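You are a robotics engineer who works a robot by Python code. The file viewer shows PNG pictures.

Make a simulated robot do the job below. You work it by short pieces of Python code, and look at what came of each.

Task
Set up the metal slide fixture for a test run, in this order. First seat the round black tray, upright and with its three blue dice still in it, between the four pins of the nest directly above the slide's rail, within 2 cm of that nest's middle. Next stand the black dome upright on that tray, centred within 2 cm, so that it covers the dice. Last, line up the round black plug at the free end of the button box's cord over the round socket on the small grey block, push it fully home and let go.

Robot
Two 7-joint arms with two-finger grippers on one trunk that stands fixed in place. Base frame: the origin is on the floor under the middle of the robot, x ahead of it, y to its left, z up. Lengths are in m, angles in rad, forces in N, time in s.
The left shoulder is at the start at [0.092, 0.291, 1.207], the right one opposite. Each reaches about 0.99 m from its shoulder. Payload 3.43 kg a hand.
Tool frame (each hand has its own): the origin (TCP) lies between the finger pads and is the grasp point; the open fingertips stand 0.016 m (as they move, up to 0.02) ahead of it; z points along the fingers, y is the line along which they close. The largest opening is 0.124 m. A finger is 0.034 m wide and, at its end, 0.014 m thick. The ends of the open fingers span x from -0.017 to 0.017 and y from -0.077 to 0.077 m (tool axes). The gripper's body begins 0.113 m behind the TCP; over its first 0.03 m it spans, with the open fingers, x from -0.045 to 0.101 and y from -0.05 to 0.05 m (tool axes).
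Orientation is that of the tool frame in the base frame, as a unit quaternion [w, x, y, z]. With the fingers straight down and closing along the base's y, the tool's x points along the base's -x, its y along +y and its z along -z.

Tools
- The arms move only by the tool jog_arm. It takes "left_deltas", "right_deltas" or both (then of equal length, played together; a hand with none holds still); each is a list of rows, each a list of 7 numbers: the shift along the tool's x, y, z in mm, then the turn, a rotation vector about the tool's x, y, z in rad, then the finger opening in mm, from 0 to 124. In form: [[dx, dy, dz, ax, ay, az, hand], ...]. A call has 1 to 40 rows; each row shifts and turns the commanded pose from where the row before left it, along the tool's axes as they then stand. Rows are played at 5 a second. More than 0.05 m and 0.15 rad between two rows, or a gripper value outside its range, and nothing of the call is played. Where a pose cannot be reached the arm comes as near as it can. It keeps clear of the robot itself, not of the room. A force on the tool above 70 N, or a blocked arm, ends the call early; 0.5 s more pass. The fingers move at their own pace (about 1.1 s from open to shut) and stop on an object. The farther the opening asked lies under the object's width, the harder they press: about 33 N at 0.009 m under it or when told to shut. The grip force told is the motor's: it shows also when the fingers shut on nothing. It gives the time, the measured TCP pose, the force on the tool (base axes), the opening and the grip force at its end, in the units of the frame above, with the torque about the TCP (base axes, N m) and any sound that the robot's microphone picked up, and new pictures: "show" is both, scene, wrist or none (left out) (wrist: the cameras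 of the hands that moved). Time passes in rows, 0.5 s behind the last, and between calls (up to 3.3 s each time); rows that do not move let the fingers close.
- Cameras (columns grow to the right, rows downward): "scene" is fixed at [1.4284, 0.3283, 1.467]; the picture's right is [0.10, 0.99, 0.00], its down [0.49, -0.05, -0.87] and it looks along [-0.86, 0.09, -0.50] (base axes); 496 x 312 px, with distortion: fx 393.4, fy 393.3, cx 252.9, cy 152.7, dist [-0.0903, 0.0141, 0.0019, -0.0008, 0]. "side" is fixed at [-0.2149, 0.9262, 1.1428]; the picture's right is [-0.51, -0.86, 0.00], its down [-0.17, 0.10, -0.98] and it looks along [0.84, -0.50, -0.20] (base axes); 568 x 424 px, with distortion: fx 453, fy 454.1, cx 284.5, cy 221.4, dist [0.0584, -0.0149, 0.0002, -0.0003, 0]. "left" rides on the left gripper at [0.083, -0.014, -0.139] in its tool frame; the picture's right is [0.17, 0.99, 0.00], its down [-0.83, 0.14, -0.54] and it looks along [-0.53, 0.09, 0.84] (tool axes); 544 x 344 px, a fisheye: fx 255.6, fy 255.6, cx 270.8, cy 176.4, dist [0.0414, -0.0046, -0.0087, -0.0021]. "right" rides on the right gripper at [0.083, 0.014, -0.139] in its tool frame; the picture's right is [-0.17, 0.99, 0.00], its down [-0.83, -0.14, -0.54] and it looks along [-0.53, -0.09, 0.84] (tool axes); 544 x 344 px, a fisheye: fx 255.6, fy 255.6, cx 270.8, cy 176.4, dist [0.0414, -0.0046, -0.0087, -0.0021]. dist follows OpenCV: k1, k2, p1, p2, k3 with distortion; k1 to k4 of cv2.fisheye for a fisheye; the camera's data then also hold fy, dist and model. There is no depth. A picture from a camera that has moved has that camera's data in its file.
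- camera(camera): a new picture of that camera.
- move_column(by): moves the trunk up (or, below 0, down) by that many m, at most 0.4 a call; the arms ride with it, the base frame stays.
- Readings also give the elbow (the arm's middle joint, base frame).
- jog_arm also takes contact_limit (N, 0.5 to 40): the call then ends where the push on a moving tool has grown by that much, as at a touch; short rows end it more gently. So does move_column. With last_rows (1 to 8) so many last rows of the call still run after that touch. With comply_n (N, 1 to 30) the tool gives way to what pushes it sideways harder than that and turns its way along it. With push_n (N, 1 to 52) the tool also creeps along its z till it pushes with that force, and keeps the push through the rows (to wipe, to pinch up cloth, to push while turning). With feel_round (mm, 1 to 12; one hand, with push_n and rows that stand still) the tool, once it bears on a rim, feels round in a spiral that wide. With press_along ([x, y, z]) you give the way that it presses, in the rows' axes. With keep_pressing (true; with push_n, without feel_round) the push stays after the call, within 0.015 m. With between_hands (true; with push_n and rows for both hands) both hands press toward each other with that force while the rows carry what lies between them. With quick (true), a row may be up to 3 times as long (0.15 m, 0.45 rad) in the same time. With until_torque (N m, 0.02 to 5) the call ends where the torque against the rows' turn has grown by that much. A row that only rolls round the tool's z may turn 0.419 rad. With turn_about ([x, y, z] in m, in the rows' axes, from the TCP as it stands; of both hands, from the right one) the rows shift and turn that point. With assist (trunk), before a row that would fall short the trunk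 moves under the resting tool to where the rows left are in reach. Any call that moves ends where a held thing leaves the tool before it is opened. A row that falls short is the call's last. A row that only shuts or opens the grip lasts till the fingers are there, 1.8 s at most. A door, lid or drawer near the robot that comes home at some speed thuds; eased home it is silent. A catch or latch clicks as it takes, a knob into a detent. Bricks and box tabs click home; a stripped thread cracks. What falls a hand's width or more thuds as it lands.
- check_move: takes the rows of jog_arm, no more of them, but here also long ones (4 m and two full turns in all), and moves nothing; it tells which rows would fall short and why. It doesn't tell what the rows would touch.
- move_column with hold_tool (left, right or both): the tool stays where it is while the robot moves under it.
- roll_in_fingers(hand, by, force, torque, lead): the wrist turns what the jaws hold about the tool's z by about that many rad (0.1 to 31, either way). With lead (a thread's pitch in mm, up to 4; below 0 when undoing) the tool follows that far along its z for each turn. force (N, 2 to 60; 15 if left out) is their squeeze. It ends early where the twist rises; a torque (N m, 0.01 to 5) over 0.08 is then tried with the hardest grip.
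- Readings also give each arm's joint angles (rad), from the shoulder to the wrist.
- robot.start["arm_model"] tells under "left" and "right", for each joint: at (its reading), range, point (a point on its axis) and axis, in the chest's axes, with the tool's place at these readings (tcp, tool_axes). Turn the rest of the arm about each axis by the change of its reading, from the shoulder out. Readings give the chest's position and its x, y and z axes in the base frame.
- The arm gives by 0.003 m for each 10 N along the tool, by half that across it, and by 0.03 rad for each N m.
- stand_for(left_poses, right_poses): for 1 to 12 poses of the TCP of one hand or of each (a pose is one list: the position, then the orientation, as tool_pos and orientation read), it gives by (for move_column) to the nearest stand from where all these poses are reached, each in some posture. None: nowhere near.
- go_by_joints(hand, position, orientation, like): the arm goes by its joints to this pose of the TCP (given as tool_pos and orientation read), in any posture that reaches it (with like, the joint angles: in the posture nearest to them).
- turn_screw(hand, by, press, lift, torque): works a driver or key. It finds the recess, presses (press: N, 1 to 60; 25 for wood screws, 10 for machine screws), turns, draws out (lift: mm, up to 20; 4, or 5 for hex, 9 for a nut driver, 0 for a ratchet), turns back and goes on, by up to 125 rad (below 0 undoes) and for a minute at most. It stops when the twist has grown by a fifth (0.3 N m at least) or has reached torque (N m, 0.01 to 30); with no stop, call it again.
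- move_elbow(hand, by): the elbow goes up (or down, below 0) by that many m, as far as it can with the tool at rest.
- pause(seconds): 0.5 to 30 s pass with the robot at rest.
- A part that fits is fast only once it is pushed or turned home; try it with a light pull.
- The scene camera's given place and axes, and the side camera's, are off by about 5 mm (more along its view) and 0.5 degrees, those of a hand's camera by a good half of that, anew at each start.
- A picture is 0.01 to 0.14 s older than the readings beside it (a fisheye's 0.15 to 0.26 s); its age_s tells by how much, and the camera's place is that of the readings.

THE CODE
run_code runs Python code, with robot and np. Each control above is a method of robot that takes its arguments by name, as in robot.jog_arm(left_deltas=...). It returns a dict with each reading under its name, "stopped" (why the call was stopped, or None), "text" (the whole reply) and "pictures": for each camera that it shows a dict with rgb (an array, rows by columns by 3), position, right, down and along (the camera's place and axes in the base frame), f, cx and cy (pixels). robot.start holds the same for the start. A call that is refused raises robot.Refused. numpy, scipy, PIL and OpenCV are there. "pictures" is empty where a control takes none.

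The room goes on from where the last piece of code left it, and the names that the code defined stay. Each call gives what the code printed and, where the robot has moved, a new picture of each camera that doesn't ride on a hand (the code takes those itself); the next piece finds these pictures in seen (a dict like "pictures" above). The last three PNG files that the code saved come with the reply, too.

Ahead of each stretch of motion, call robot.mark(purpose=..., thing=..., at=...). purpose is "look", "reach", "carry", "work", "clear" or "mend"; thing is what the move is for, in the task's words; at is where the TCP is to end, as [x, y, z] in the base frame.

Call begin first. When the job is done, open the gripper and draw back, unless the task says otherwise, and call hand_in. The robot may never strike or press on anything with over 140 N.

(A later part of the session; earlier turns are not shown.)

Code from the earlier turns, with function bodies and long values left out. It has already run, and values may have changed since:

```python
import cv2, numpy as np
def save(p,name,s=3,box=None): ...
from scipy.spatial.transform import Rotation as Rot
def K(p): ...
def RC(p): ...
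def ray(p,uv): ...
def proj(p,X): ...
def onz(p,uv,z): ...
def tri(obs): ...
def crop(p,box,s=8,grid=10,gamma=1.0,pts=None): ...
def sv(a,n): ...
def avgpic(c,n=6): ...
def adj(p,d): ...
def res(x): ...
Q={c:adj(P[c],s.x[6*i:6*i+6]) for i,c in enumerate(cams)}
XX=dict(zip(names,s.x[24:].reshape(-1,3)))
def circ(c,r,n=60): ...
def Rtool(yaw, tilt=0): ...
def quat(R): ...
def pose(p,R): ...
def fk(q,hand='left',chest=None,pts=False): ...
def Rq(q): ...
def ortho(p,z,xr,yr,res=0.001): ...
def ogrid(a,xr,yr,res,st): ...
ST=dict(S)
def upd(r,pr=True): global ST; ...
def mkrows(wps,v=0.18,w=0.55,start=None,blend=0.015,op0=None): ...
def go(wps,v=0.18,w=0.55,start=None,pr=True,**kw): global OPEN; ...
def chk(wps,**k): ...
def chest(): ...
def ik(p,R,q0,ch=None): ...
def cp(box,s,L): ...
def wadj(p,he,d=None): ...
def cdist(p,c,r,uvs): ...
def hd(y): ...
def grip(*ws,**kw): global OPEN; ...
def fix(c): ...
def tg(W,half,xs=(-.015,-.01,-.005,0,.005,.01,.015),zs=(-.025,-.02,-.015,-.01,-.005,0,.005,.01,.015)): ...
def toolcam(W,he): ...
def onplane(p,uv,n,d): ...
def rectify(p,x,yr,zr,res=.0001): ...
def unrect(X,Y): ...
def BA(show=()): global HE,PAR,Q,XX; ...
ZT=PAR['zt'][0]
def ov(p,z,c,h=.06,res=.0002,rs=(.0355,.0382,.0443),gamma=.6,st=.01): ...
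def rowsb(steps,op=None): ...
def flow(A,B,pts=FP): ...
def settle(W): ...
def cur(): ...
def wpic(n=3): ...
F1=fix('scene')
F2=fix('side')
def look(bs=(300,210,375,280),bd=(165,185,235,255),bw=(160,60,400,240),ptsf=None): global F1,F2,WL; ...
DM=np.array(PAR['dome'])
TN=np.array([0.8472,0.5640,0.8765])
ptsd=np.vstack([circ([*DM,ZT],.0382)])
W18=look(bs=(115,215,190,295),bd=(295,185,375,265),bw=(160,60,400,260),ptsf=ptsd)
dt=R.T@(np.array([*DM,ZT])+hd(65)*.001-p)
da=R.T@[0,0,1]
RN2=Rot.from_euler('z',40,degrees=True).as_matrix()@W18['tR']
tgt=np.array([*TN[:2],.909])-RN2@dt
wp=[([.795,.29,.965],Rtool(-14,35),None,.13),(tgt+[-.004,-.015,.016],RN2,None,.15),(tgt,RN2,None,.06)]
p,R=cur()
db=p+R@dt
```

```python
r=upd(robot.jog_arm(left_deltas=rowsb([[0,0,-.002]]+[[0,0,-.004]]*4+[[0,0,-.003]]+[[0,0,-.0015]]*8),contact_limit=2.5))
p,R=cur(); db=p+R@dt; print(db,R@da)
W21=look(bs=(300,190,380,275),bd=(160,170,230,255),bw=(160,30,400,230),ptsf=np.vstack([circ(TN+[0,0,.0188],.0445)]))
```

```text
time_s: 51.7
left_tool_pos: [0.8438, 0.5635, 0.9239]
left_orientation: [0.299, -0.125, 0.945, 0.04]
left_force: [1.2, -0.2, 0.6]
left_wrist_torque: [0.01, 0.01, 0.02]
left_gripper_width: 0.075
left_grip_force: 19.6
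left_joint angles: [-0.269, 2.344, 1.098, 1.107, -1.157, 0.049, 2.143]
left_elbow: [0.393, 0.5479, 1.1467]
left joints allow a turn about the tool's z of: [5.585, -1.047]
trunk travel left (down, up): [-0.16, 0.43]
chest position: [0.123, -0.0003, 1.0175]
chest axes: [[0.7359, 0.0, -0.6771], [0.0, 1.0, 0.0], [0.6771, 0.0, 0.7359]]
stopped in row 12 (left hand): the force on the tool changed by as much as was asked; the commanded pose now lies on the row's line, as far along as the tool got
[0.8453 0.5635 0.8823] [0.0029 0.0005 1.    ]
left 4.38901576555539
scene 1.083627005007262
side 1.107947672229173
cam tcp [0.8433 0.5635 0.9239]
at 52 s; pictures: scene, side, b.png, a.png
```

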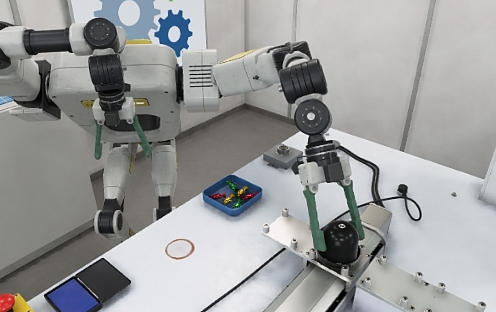

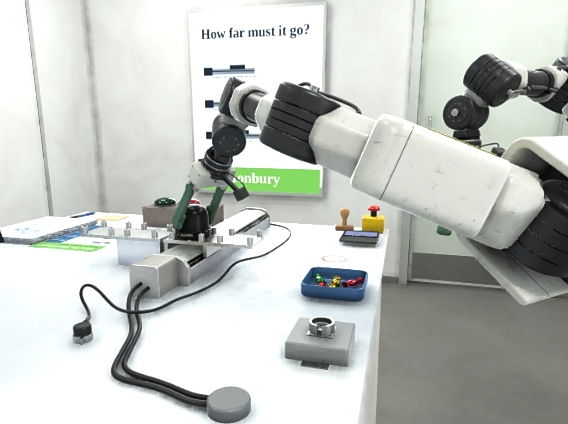

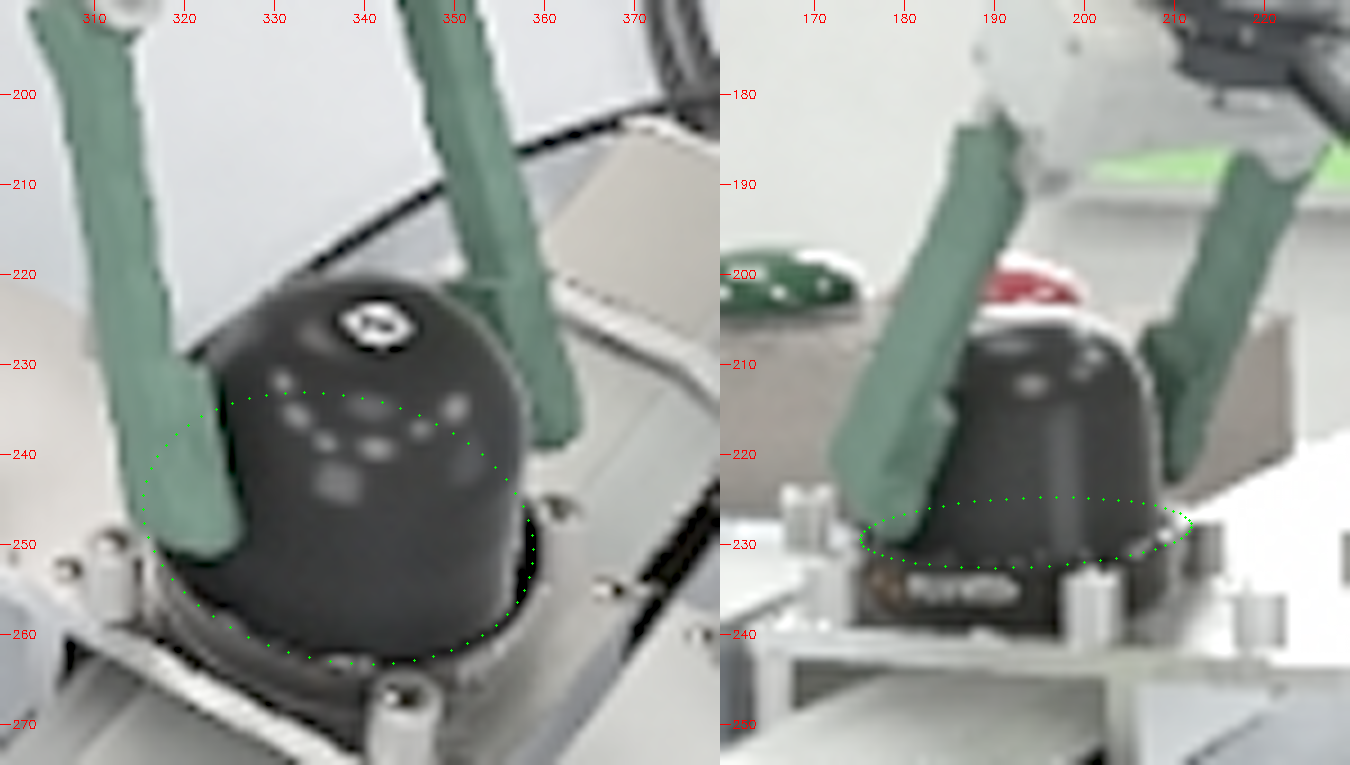

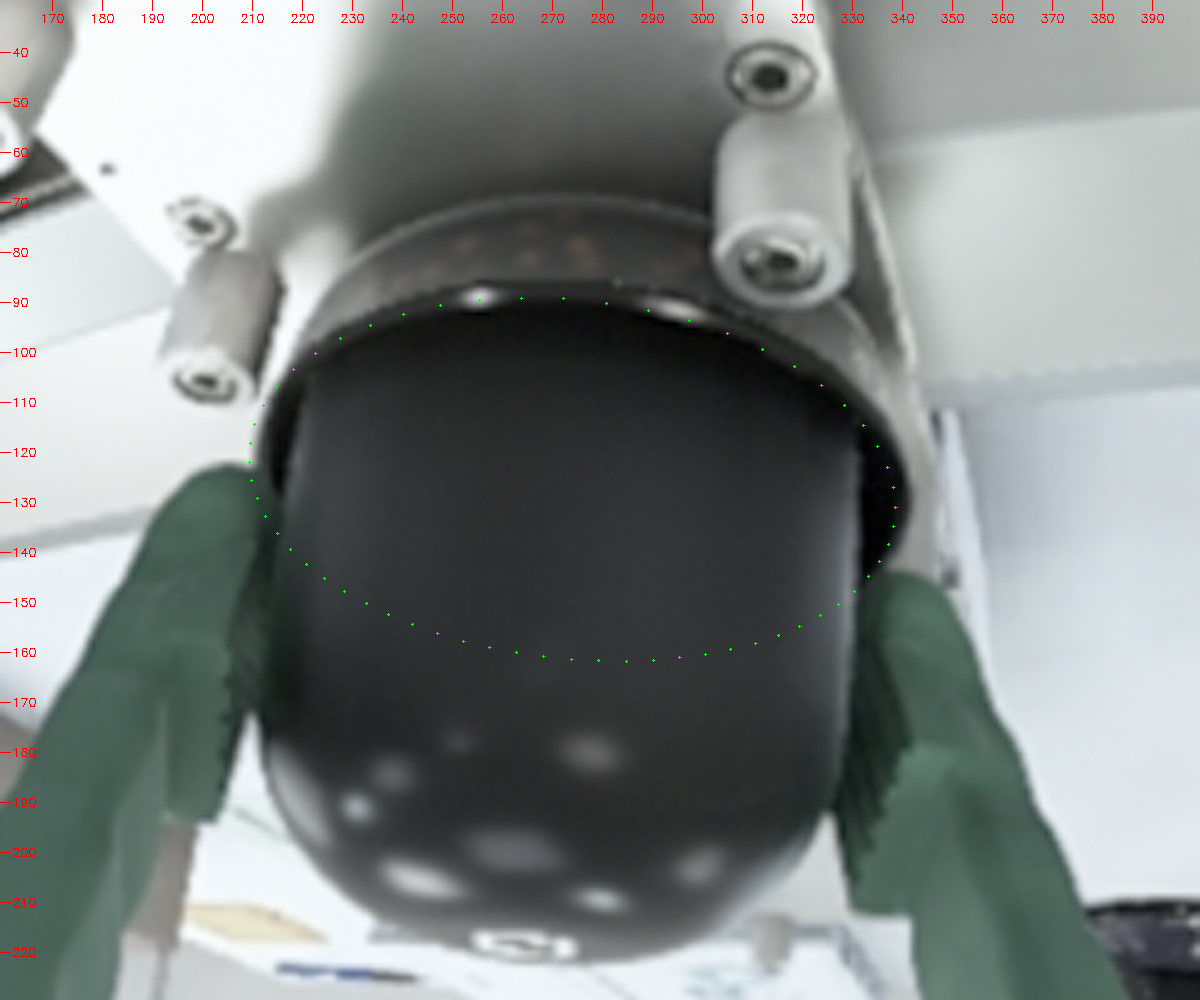

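```python
for n in ['A','B','C','D','sock','plug']: print(n,XX[n])
print('keyway',np.degrees(np.arctan2(*((XX['A']+XX['D']-XX['B']-XX['C'])[1::-1]))),np.degrees(np.arctan2(*((XX['C']+XX['D']-XX['B']-XX['A'])[1::-1])))+90)
key=tri([(Q['left'],(420.3,196.3)),(Q['side'],(81,341))]); print('key',key)
rel=tri([(Q['left'],(408.5,214.3)),(Q['side'],(87,319.7))]); print('relief end',rel)
print('loop',tri([(Q['scene'],(420.3,214.5)),(Q['side'],(86,284.5)),(Q['right'],(538.5,146))]))
# cord curve by epipolar matching
sc=np.array([(404.3,196),(405.3,202),(406.5,209),(409,215),(412.5,218.8),(416,219.5),(419.3,217.5),(420.2,213),(418.5,206),(413,200),(406,197.2),(398,196.6),(388,198),(377,200.5)])
sd=np.array([(86,321),(89,316),(87.5,309),(84,303),(81,296),(80.5,290),(83,285.7),(87,284.3),(93,286),(100,292),(107,300),(114,306.5),(122,310),(133,312),(150,309.5)])
sdd=np.array([np.interp(np.linspace(0,len(sd)-1,300),range(len(sd)),sd[:,k]) for k in (0,1)]).T
for u in sc:
    c=[tri([(Q['scene'],u),(Q['side'],v)]) for v in sdd[::3]]; e=np.array([np.abs(np.array(x[1])).sum() for x in c])
    print(u,[c[i][0] for i in range(1,len(e)-1) if e[i]<2 and e[i]<=e[i-1] and e[i]<e[i+1]])
q=np.array(ST['left_joint angles'])
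for yaw in (-20,-10,0):
  for t in (0,8,15,20):
    q1,e=ik(np.array([.552,.857,.83]),Rtool(yaw,t),q); q2,e2=ik(np.array([.552,.857,.89]),Rtool(yaw,t),q); q3,e3=ik(np.array([.33,.542,.87]),Rtool(-45,t),q1); print(yaw,t,q1.round(2),round(e,2),round(e2,2),q3.round(2),round(e3,2))
sv(np.hstack([crop(F1,(390,178,425,225),18,gamma=.6),crop(F2,(62,305,109,352),18,gamma=.7)]),'a.png')
```

```text
A [0.263  0.5403 0.8277]
B [0.3293 0.4754 0.8273]
C [0.3959 0.5412 0.8278]
D [0.3299 0.6074 0.8286]
sock [0.3297 0.5411 0.8458]
plug [0.5525 0.8565 0.8241]
keyway 135.26160508633424 134.86220043222312
key (array([0.5364, 0.8623, 0.8057]), [array([-0.1, -0.1]), array([-0.1, -0.1])])
relief end (array([0.5831, 0.846 , 0.8195]), [array([0.2, 0.2]), array([0.3, 0.3])])
loop (array([0.6766, 0.8408, 0.8404]), [array([-1.6, -5.8]), array([-3.8,  6.5]), array([-2.1,  3.9])])
[404.3 196. ] [array([0.5943, 0.8418, 0.8215]), array([0.6316, 0.8185, 0.8502])]
[405.3 202. ] [array([0.6119, 0.8392, 0.8141]), array([0.6492, 0.8155, 0.8438])]
[406.5 209. ] [array([0.6321, 0.8362, 0.8058]), array([0.6682, 0.8117, 0.8355])]
[409. 215.] [array([0.6503, 0.8354, 0.7992]), array([0.6874, 0.8109, 0.8309])]
[412.5 218.8] [array([0.6712, 0.8346, 0.803 ]), array([0.7035, 0.8133, 0.8313])]
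[416.  219.5] [array([0.683 , 0.8372, 0.8099]), array([0.7115, 0.8177, 0.835 ])]
[419.3 217.5] [array([0.6894, 0.8408, 0.8215]), array([0.7104, 0.8263, 0.8398])]
[420.2 213. ] [array([0.6849, 0.8428, 0.8325]), array([0.6984, 0.8334, 0.844 ])]
[418.5 206. ] [array([0.6673, 0.8444, 0.8417]), array([0.6777, 0.8374, 0.8502])]
[413. 200.] [array([0.6347, 0.8452, 0.837 ]), array([0.6582, 0.8298, 0.8556])]
[406.  197.2] [array([0.5933, 0.8473, 0.8158]), array([0.5963, 0.8451, 0.8181]), array([0.6046, 0.8414, 0.8248]), array([0.6387, 0.8203, 0.8514])]
[398.  196.6] [array([0.6173, 0.8096, 0.8387])]
[388. 198.] [array([0.5989, 0.7914, 0.822 ])]
[377.  200.5] [array([0.5943, 0.7631, 0.8124])]
-20 0 [-0.19  2.32 -0.29  0.66 -0.69  1.27  1.28] 0.0 0.0 [ 1.09  2.57 -0.5   2.38 -0.85  0.62  1.39] 0.0
-20 8 [-0.09  2.23 -0.16  0.7  -0.81  1.17  1.15] 0.0 0.0 [ 1.19  2.57 -0.64  2.36 -0.75  0.65  1.33] 0.0
-20 15 [-0.01  2.14 -0.04  0.71 -0.92  1.09  1.03] 0.0 0.0 [ 1.28  2.57 -0.77  2.34 -0.67  0.68  1.28] 0.0
-20 20 [ 0.03  2.07  0.06  0.71 -1.    1.03  0.94] 0.0 0.0 [ 1.37  2.54 -0.84  2.33 -0.67  0.7   1.24] 0.0
-10 0 [-0.2   2.32 -0.27  0.64 -0.73  1.27  1.42] 0.0 0.0 [ 1.09  2.57 -0.5   2.38 -0.85  0.62  1.39] 0.0
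-10 8 [-0.09  2.22 -0.09  0.69 -0.94  1.1   1.23] 0.0 0.0 [ 1.19  2.57 -0.64  2.36 -0.75  0.65  1.33] 0.0
-10 15 [-0.02  2.1   0.16  0.68 -1.14  0.91  1.04] 0.0 0.0 [ 1.36  2.49 -0.72  2.34 -0.81  0.67  1.27] 0.0
-10 20 [-0.    1.99  0.41  0.66 -1.28  0.73  0.9 ] 0.0 0.0 [ 1.49  2.45 -0.79  2.32 -0.85  0.69  1.22] 0.0
0 0 [-0.22  2.32 -0.26  0.62 -0.76  1.28  1.57] 0.0 0.0 [ 1.09  2.57 -0.5   2.38 -0.85  0.62  1.39] 0.0
0 8 [-0.1   2.2   0.    0.67 -1.05  1.02  1.31] 0.0 0.0 [ 1.22  2.54 -0.63  2.36 -0.8   0.64  1.33] 0.0
0 15 [-0.07  2.04  0.46  0.64 -1.34  0.65  1.06] 0.0 0.0 [ 1.44  2.41 -0.69  2.34 -0.95  0.66  1.26] 0.0
0 20 [-0.04  1.9   0.78  0.7  -1.42  0.38  1.  ] 0.0 0.0 [ 1.56  2.39 -0.77  2.32 -0.96  0.68  1.22] 0.0
at 52 s; pictures: a.png
```

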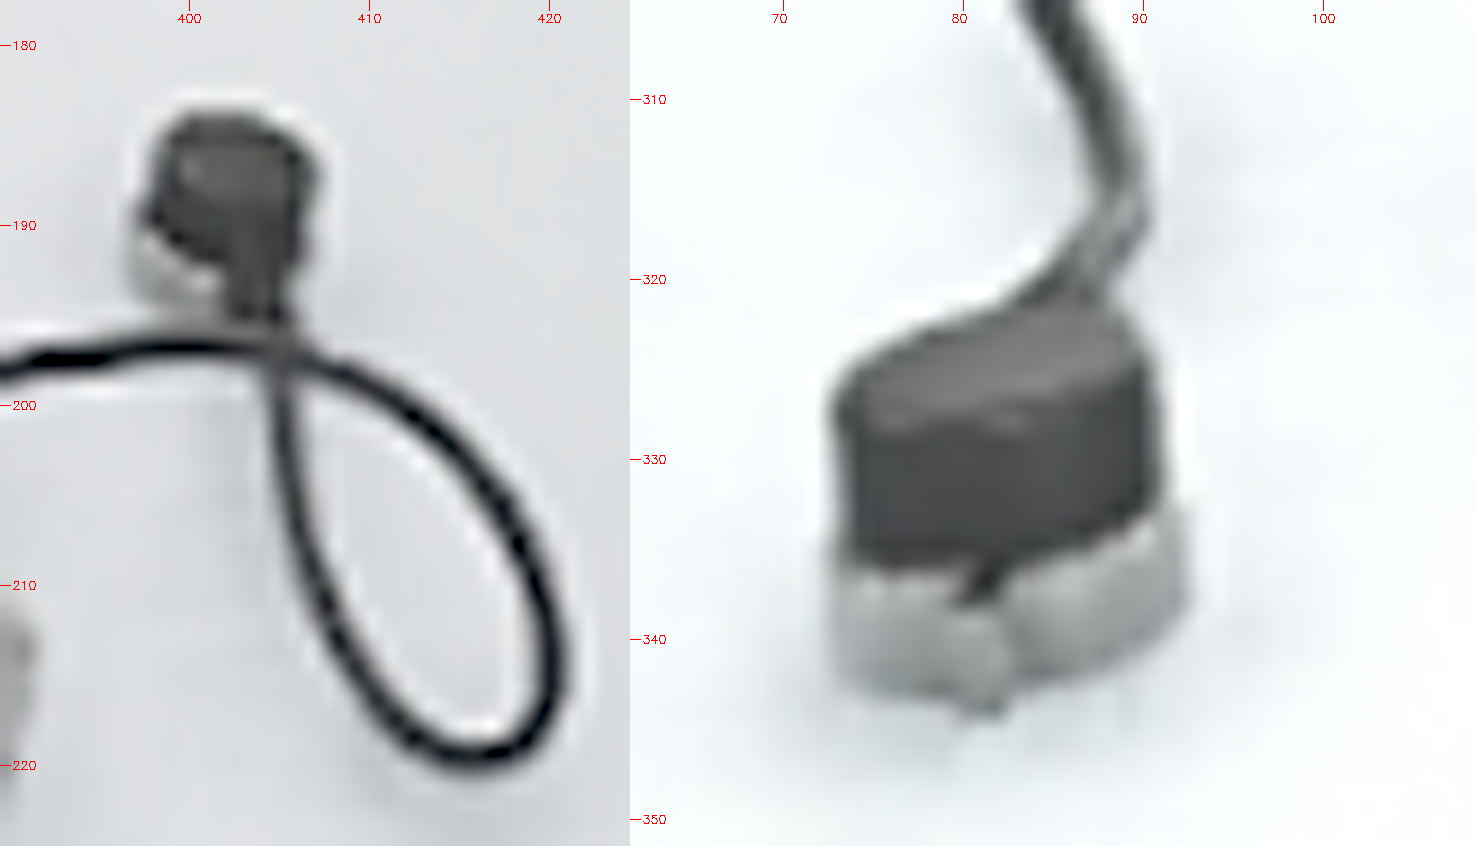

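```python
PL=XX['plug'].copy(); RP=Rtool(-19.5,0)
p,R=cur()
w1=p-hd(15)*.065+[0,0,.05]
wp=[(w1,R,98,.12),([.62,.77,.945],Rtool(-12,10),62,.2),([*PL[:2],.872],RP,56,.14)]
chk(wp+[([*PL[:2],.826],RP)],op0=98.)
chk(wp+[([*PL[:2],.826],RP),([*PL[:2],.88],RP),([.33,.541,.87],Rtool(-45,0),None,.24)],op0=98.)
```

```text
19 every row is in reach
29 every row is in reach
at 52 s; pictures: scene, side
```

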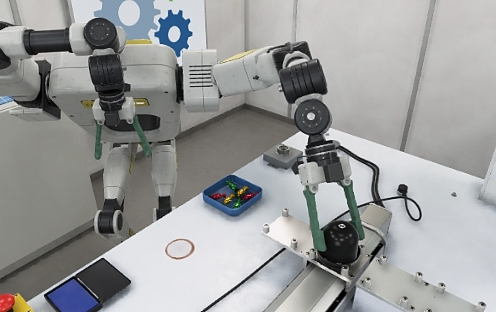

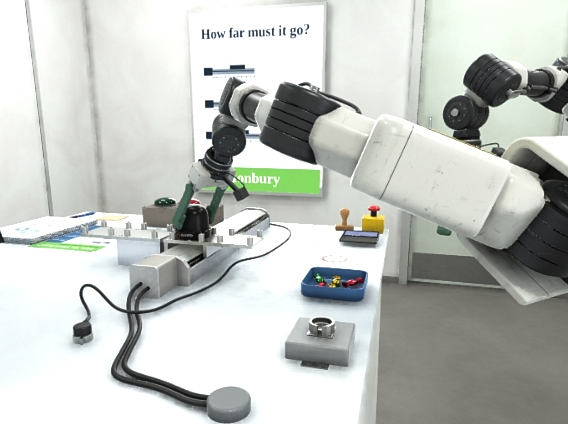

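```python
robot.mark(purpose='clear',thing='black dome',at=list(map(float,w1)))
grip(98)
robot.mark(purpose='reach',thing='round black plug',at=[float(PL[0]),float(PL[1]),.828])
go(wp)
ptp=np.vstack([circ([*PL[:2],.824],.0135,24),circ([*PL[:2],.8015],.015,24)])
W22=look(bs=(365,140,445,225),bd=(35,265,125,360),bw=(160,30,400,230),ptsf=ptp)
sv(np.hstack([crop(F1,(300,200,380,280),9,gamma=.7),crop(F2,(155,175,235,255),9,gamma=.7)]),'c.png')
```

```text
time_s: 52.5
left_tool_pos: [0.8438, 0.5636, 0.9239]
left_orientation: [0.299, -0.125, 0.945, 0.04]
left_force: [-0.5, -0.6, -0.2]
left_mean force: [-0.1, -0.12, 0.03]
left_wrist_torque: [0.01, -0.01, -0.01]
left_gripper_width: 0.098
left_grip_force: 0.1
left_joint angles: [-0.271, 2.344, 1.098, 1.107, -1.157, 0.049, 2.143]
left_elbow: [0.393, 0.5479, 1.1467]
left joints allow a turn about the tool's z of: [5.585, -1.047]
trunk travel left (down, up): [-0.16, 0.43]
chest position: [0.123, -0.0003, 1.0175]
chest axes: [[0.7359, 0.0, -0.6771], [0.0, 1.0, 0.0], [0.6771, 0.0, 0.7359]]
time_s: 56.5
left_tool_pos: [0.5537, 0.8574, 0.8714]
left_orientation: [0.001, 0.169, 0.986, -0.003]
left_force: [-0.5, 0.6, 0.1]
left_wrist_torque: [-0.04, -0.02, 0.0]
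left_gripper_width: 0.0559
left_grip_force: 0.0
left_joint angles: [-0.237, 2.347, -0.326, 0.504, -0.812, 1.428, 1.157]
left_elbow: [0.3765, 0.575, 1.1232]
left joints allow a turn about the tool's z of: [5.76, -1.92]
trunk travel left (down, up): [-0.16, 0.43]
chest position: [0.123, -0.0002, 1.0175]
chest axes: [[0.7359, -0.0001, -0.6771], [0.0, 1.0, -0.0001], [0.6771, 0.0001, 0.7359]]
rows 18 err mm [ 0.0428  1.1432 -0.3988] rot err [-0.0055 -0.0002 -0.0018]
left 1.1404419763010039
scene 1.0850470331927442
side 1.1133154862252708
Traceback (most recent call last):
  File "code45", line 7, in <module>
    W22=look(bs=(365,140,445,225),bd=(35,265,125,360),bw=(160,30,400,230),ptsf=ptp)
  File "code35", line 7, in look
    sv(np.hstack([crop(F1,bs,770//(bs[3]-bs[1]),gamma=.6,pts=None if ptsf is None else proj(F1,ptsf)),crop(F2,bd,770//(bd[3]-bd[1]),gamma=.6,pts=None if ptsf is None else proj(F2,ptsf))]),'b.png')
       ~~~~~~~~~^^^^^^^^^^^^^^^^^^^^^^^^^^^^^^^^^^^^^^^^^^^^^^^^^^^^^^^^^^^^^^^^^^^^^^^^^^^^^^^^^^^^^^^^^^^^^^^^^^^^^^^^^^^^^^^^^^^^^^^^^^^^^^^^^^^^^^^^^^^^^^^^^^^^^^^^^^^^^^^^^^^^^^^^^^^
ValueError: all the input array dimensions except for the concatenation axis must match exactly, but along dimension 0, the array at index 0 has size 765 and the array at index 1 has size 760
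at 56 s; pictures: scene, side
```

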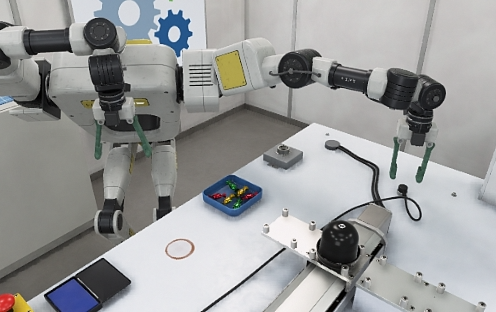

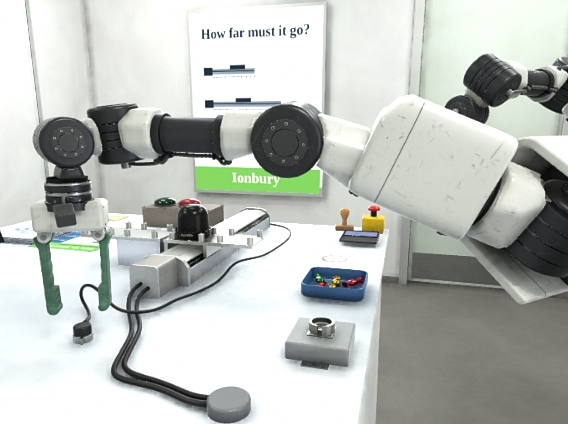

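```python
W22=look(bs=(365,140,445,225),bd=(35,275,125,360),bw=(160,30,400,230),ptsf=ptp)
w=wadj(W22,HE)
sv(np.hstack([crop(w,(240,75,320,185),8,gamma=.6),cv2.resize(ov(w,.824,PL,h=.04,res=.0001,rs=(.0135,),st=.005),(880,880))]),'c.png')
```

```text
left 3.4984714954302905
scene 1.0811585314018775
side 1.1164734210743683
cam tcp [0.5526 0.8576 0.8716]
at 56 s; pictures: b.png, a.png, c.png
```

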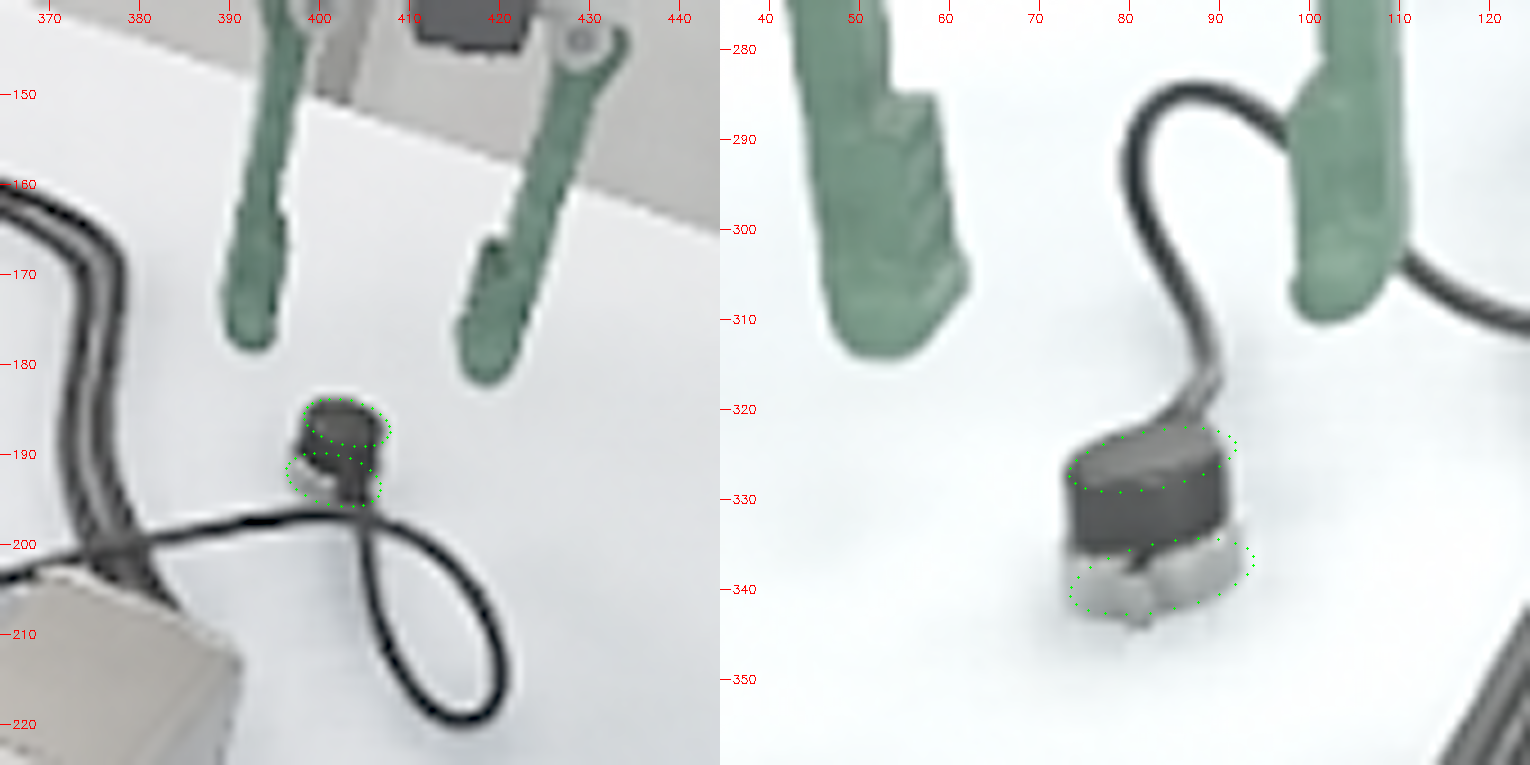

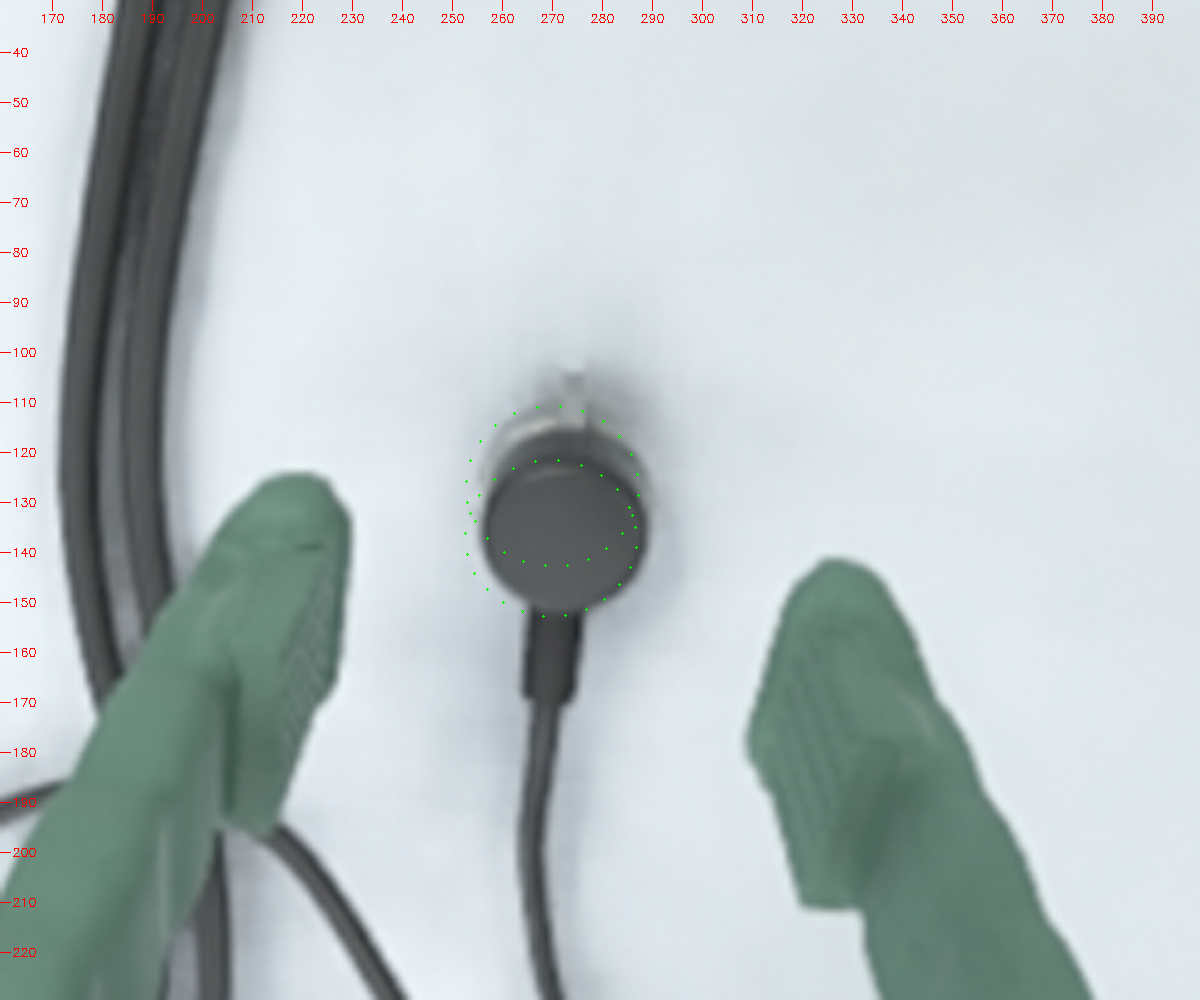

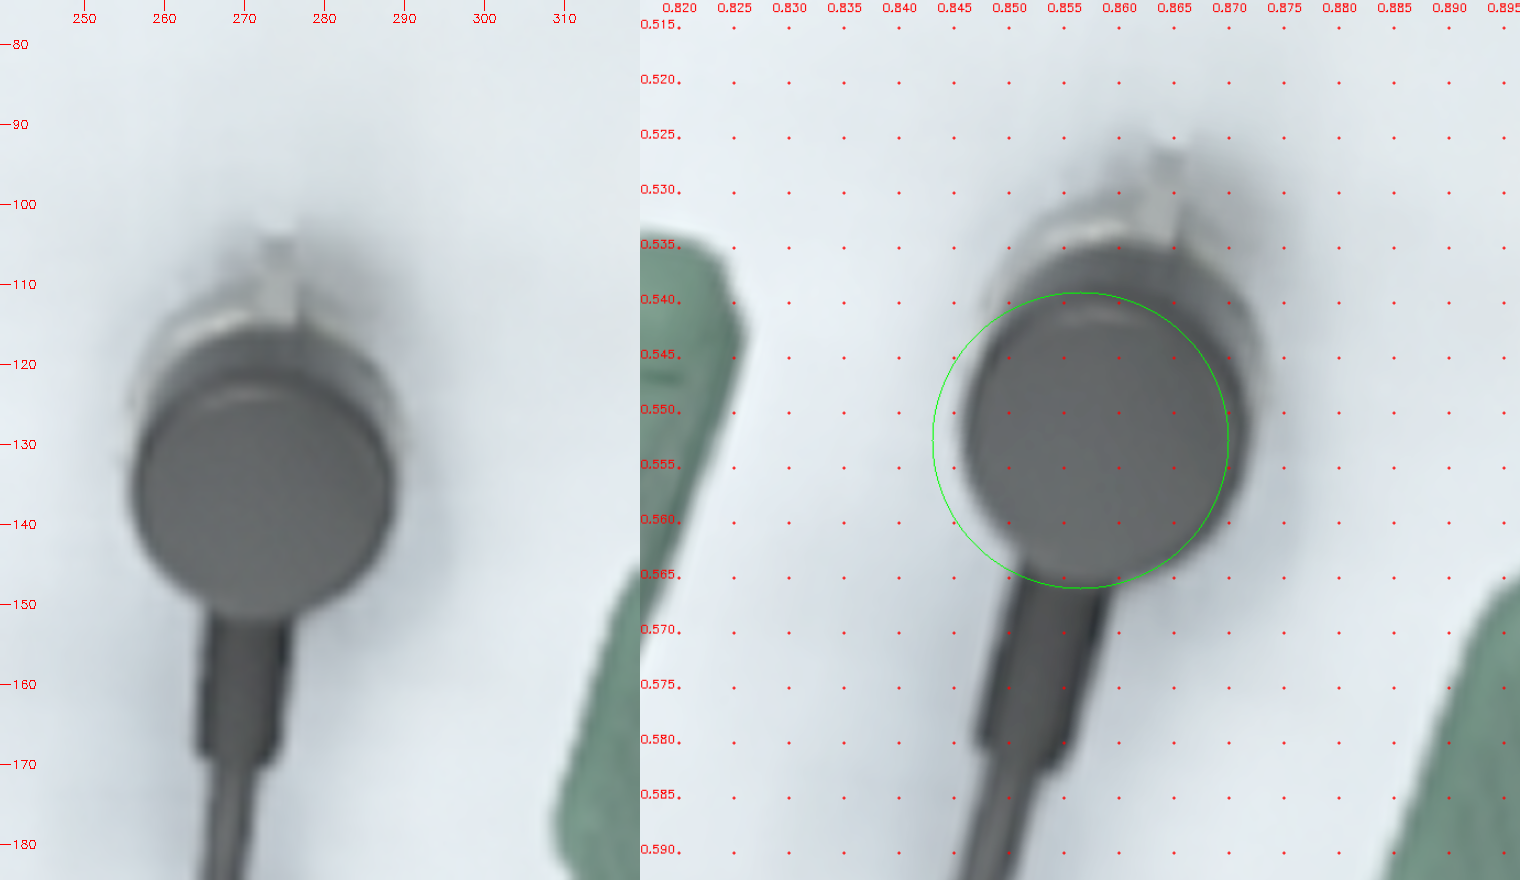

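```python
c0=onz(w,(272.3,136.8),.824);k0=onz(w,(274.2,109),.8085);r0=onz(w,(269.2,169),.8195)
print(c0,k0,r0,[np.degrees(np.arctan2(*(v[1::-1]))) for v in (c0-k0,r0-c0,r0-k0)])
YP=np.degrees(np.arctan2(*((r0-k0)[1::-1])))
RP=Rtool(YP,0); gp=np.array([c0[0],c0[1]-.0005,.829])
go([(gp+[0,0,.012],RP,44,.07),(gp,RP,42,.04)])
W23=look(bs=(375,155,435,215),bd=(52,295,112,355),bw=(200,90,350,220))
```

```text
[0.5522 0.8586 0.824 ] [0.5347 0.8632 0.8085] [0.5836 0.8505 0.8195] [np.float64(-14.60883057903216), np.float64(-14.52987677674286), np.float64(-14.558127614339497)]
time_s: 58.1
left_tool_pos: [0.5538, 0.8571, 0.8285]
left_orientation: [0.0, 0.125, 0.992, 0.002]
left_force: [0.7, 0.2, 0.4]
left_wrist_torque: [0.02, 0.01, 0.02]
left_gripper_width: 0.0436
left_grip_force: 0.1
left_joint angles: [-0.264, 2.313, -0.201, 0.559, -0.887, 1.286, 1.199]
left_elbow: [0.3717, 0.5813, 1.1149]
left joints allow a turn about the tool's z of: [5.934, -1.92]
trunk travel left (down, up): [-0.16, 0.43]
chest position: [0.123, -0.0003, 1.0175]
chest axes: [[0.7359, 0.0, -0.6771], [0.0, 1.0, 0.0], [0.6771, 0.0, 0.7359]]
rows 7 err mm [ 0.7579  0.2446 -0.2219] rot err [ 0.004  -0.0001  0.0025]
left 1.1936685825136821
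scene 1.0838208471018838
side 1.115192100090131
cam tcp [0.5529 0.8584 0.8288]
at 58 s; pictures: scene, side, b.png, a.png
```

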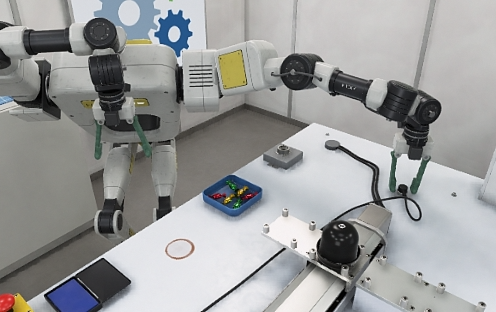

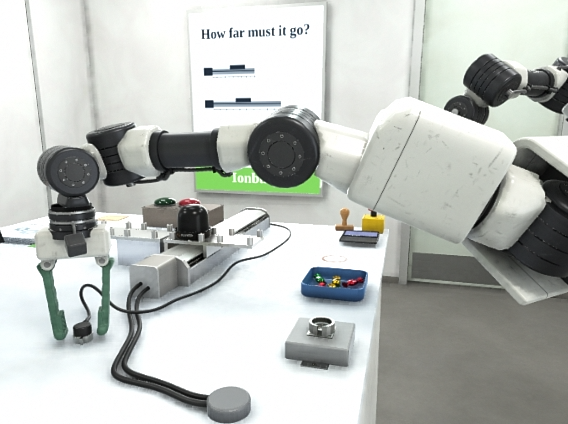

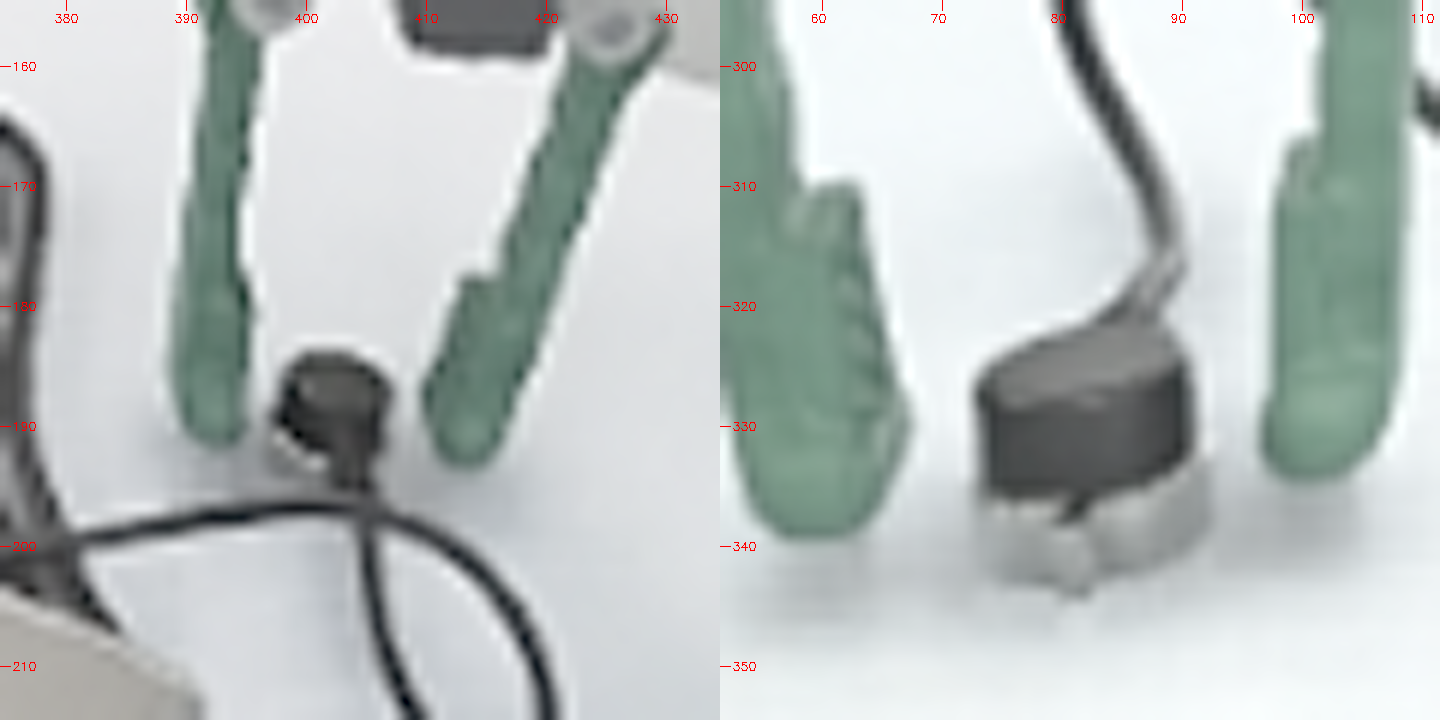

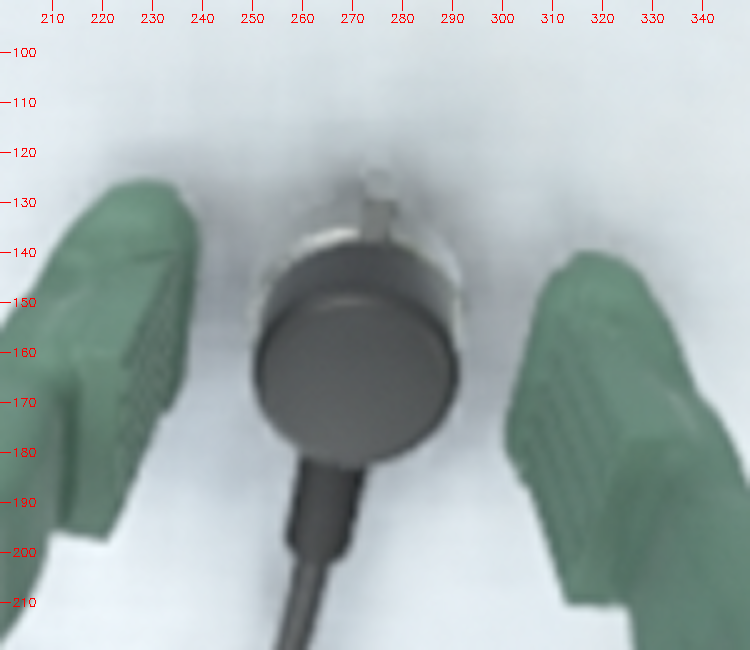

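```python
grip(30,17)
W24=look(bs=(375,155,435,215),bd=(52,295,112,355),bw=(200,90,350,220))
SK=np.array([0.3296,0.5411,0.8458]); RS=Rtool(-45,0)
p,R=cur()
wp=[(p+[-.005,-.003,.035],R,None,.06),([.47,.74,.905],Rtool(-26,0),None,.12),([*SK[:2],.888],RS,None,.12)]
chk(wp+[([*SK[:2],.855],RS)])
```

```text
time_s: 59.3
left_tool_pos: [0.5537, 0.8572, 0.8283]
left_orientation: [0.0, 0.125, 0.992, 0.002]
left_force: [0.0, 0.1, 0.2]
left_mean force: [-0.11, 0.26, -0.06]
left_wrist_torque: [0.03, 0.0, 0.01]
left_gripper_width: 0.0265
left_grip_force: 26.4
left_joint angles: [-0.264, 2.313, -0.201, 0.559, -0.887, 1.285, 1.199]
left_elbow: [0.3717, 0.5813, 1.1149]
left joints allow a turn about the tool's z of: [5.934, -1.92]
trunk travel left (down, up): [-0.16, 0.43]
chest position: [0.123, -0.0003, 1.0175]
chest axes: [[0.7359, 0.0, -0.6771], [0.0, 1.0, 0.0], [0.6771, 0.0, 0.7359]]
left 2.4964768656512772
scene 1.0816352073479114
side 1.118590476964272
cam tcp [0.5528 0.8584 0.8286]
23 every row is in reach
at 59 s; pictures: scene, side, b.png, a.png
```

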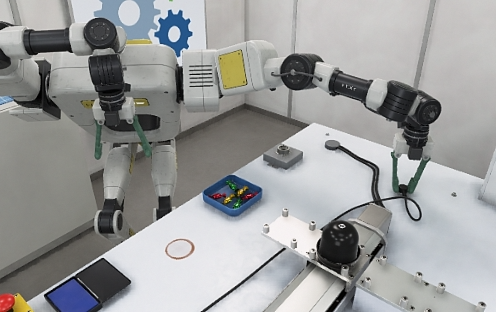

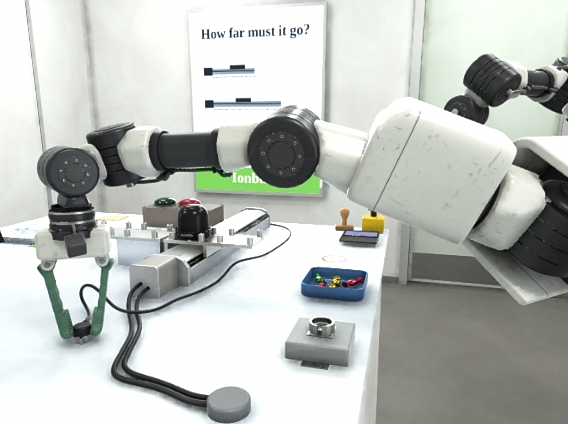

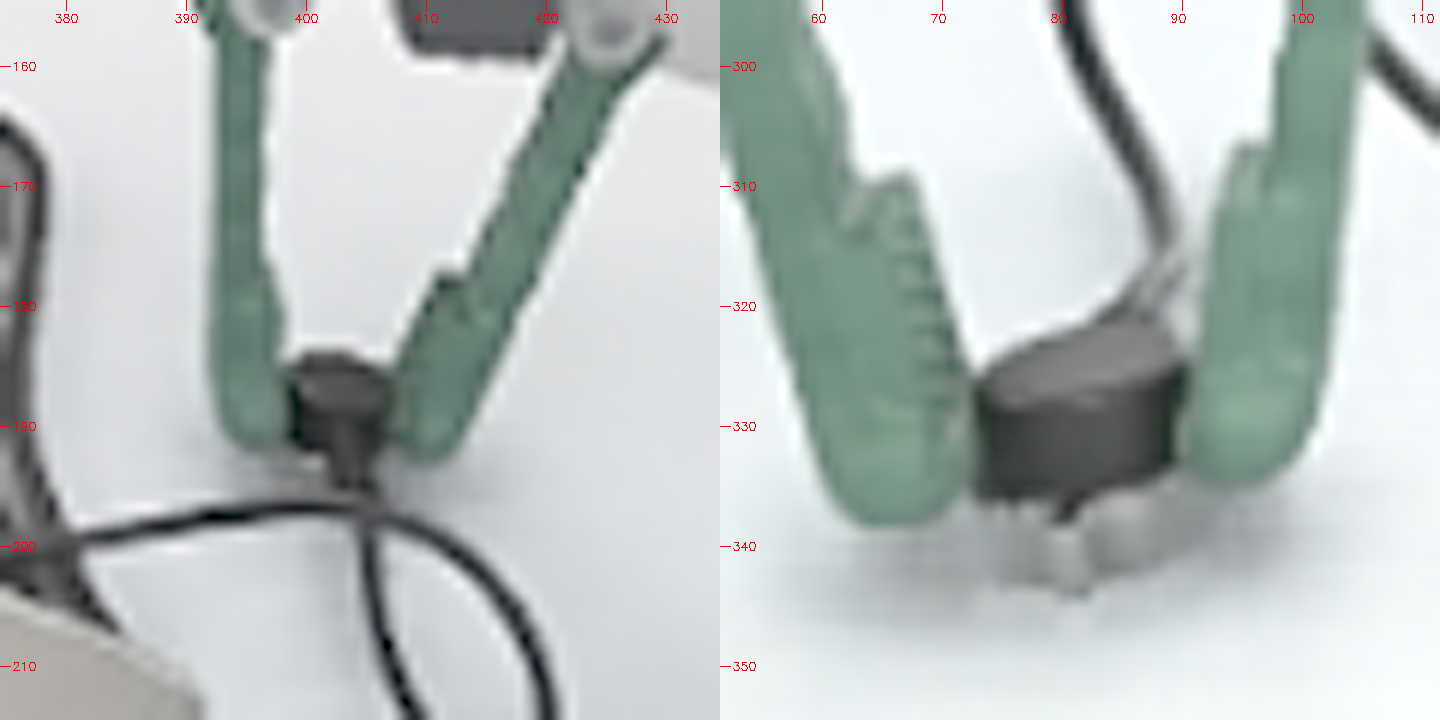

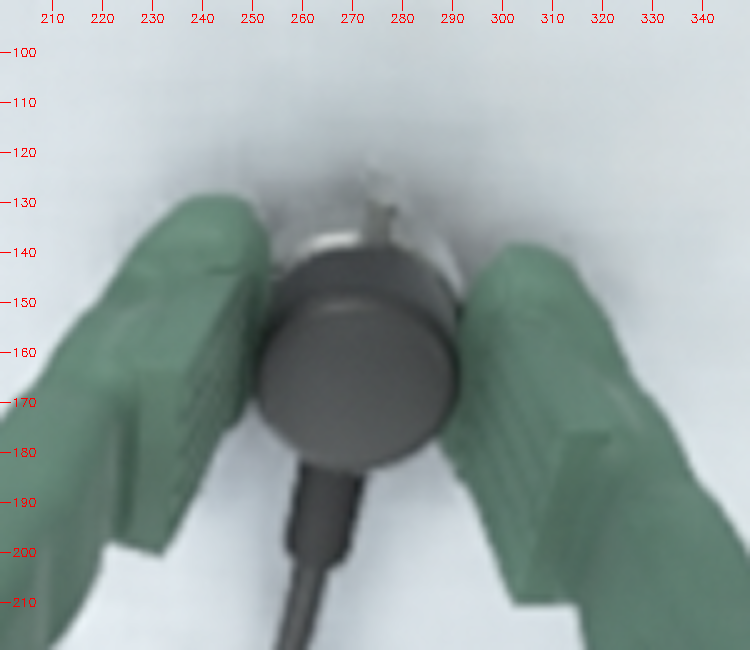

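```python
robot.mark(purpose='carry',thing='round black plug',at=[float(SK[0]),float(SK[1]),.875])
wp=[(p+[-.005,-.003,.035],R,None,.06),([.47,.75,.905],Rtool(-26,0),None,.12),([*SK[:2],.898],RS,None,.12)]
go(wp)
ptk=np.vstack([circ(SK,.0195,36),circ(SK,.015,36)])
W25=look(bs=(255,110,315,170),bd=(278,270,368,360),bw=(180,40,370,220),ptsf=None) if False else None
W25=wpic();F1=fix('scene');F2=fix('side'); w=wadj(W25,HE); print(W25['tp'])
sv(np.hstack([crop(F1,(255,110,315,170),12,gamma=.7,pts=proj(F1,ptk)),crop(F2,(278,270,368,360),8,gamma=.8,pts=proj(F2,ptk))]),'b.png')
sv(crop(w,(190,40,360,215),6,gamma=.8,pts=proj(w,np.vstack([ptk,[XX[n] for n in 'ABCD']]))),'a.png')
```

```text
time_s: 64.1
left_tool_pos: [0.3293, 0.5388, 0.8976]
left_orientation: [0.0, 0.384, 0.923, -0.001]
left_force: [-0.2, 1.1, -0.3]
left_wrist_torque: [-0.03, -0.02, 0.02]
left_gripper_width: 0.0265
left_grip_force: 26.5
left_joint angles: [1.239, 2.363, -0.309, 2.346, -1.244, 0.688, 1.351]
left_elbow: [0.0385, 0.5668, 1.2518]
left joints allow a turn about the tool's z of: [4.363, -1.571]
trunk travel left (down, up): [-0.16, 0.43]
chest position: [0.1234, -0.0002, 1.017]
chest axes: [[0.7355, 0.0, -0.6775], [0.0, 1.0, -0.0001], [0.6775, 0.0001, 0.7355]]
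rows 22 err mm [-0.8836 -1.5337 -0.0852] rot err [-0.0009  0.0019 -0.0028]
left 1.4224034205145426
scene 1.0820873254474017
side 1.0955610884342002
[0.3287 0.5396 0.8979]
at 64 s; pictures: scene, side, b.png, a.png
```

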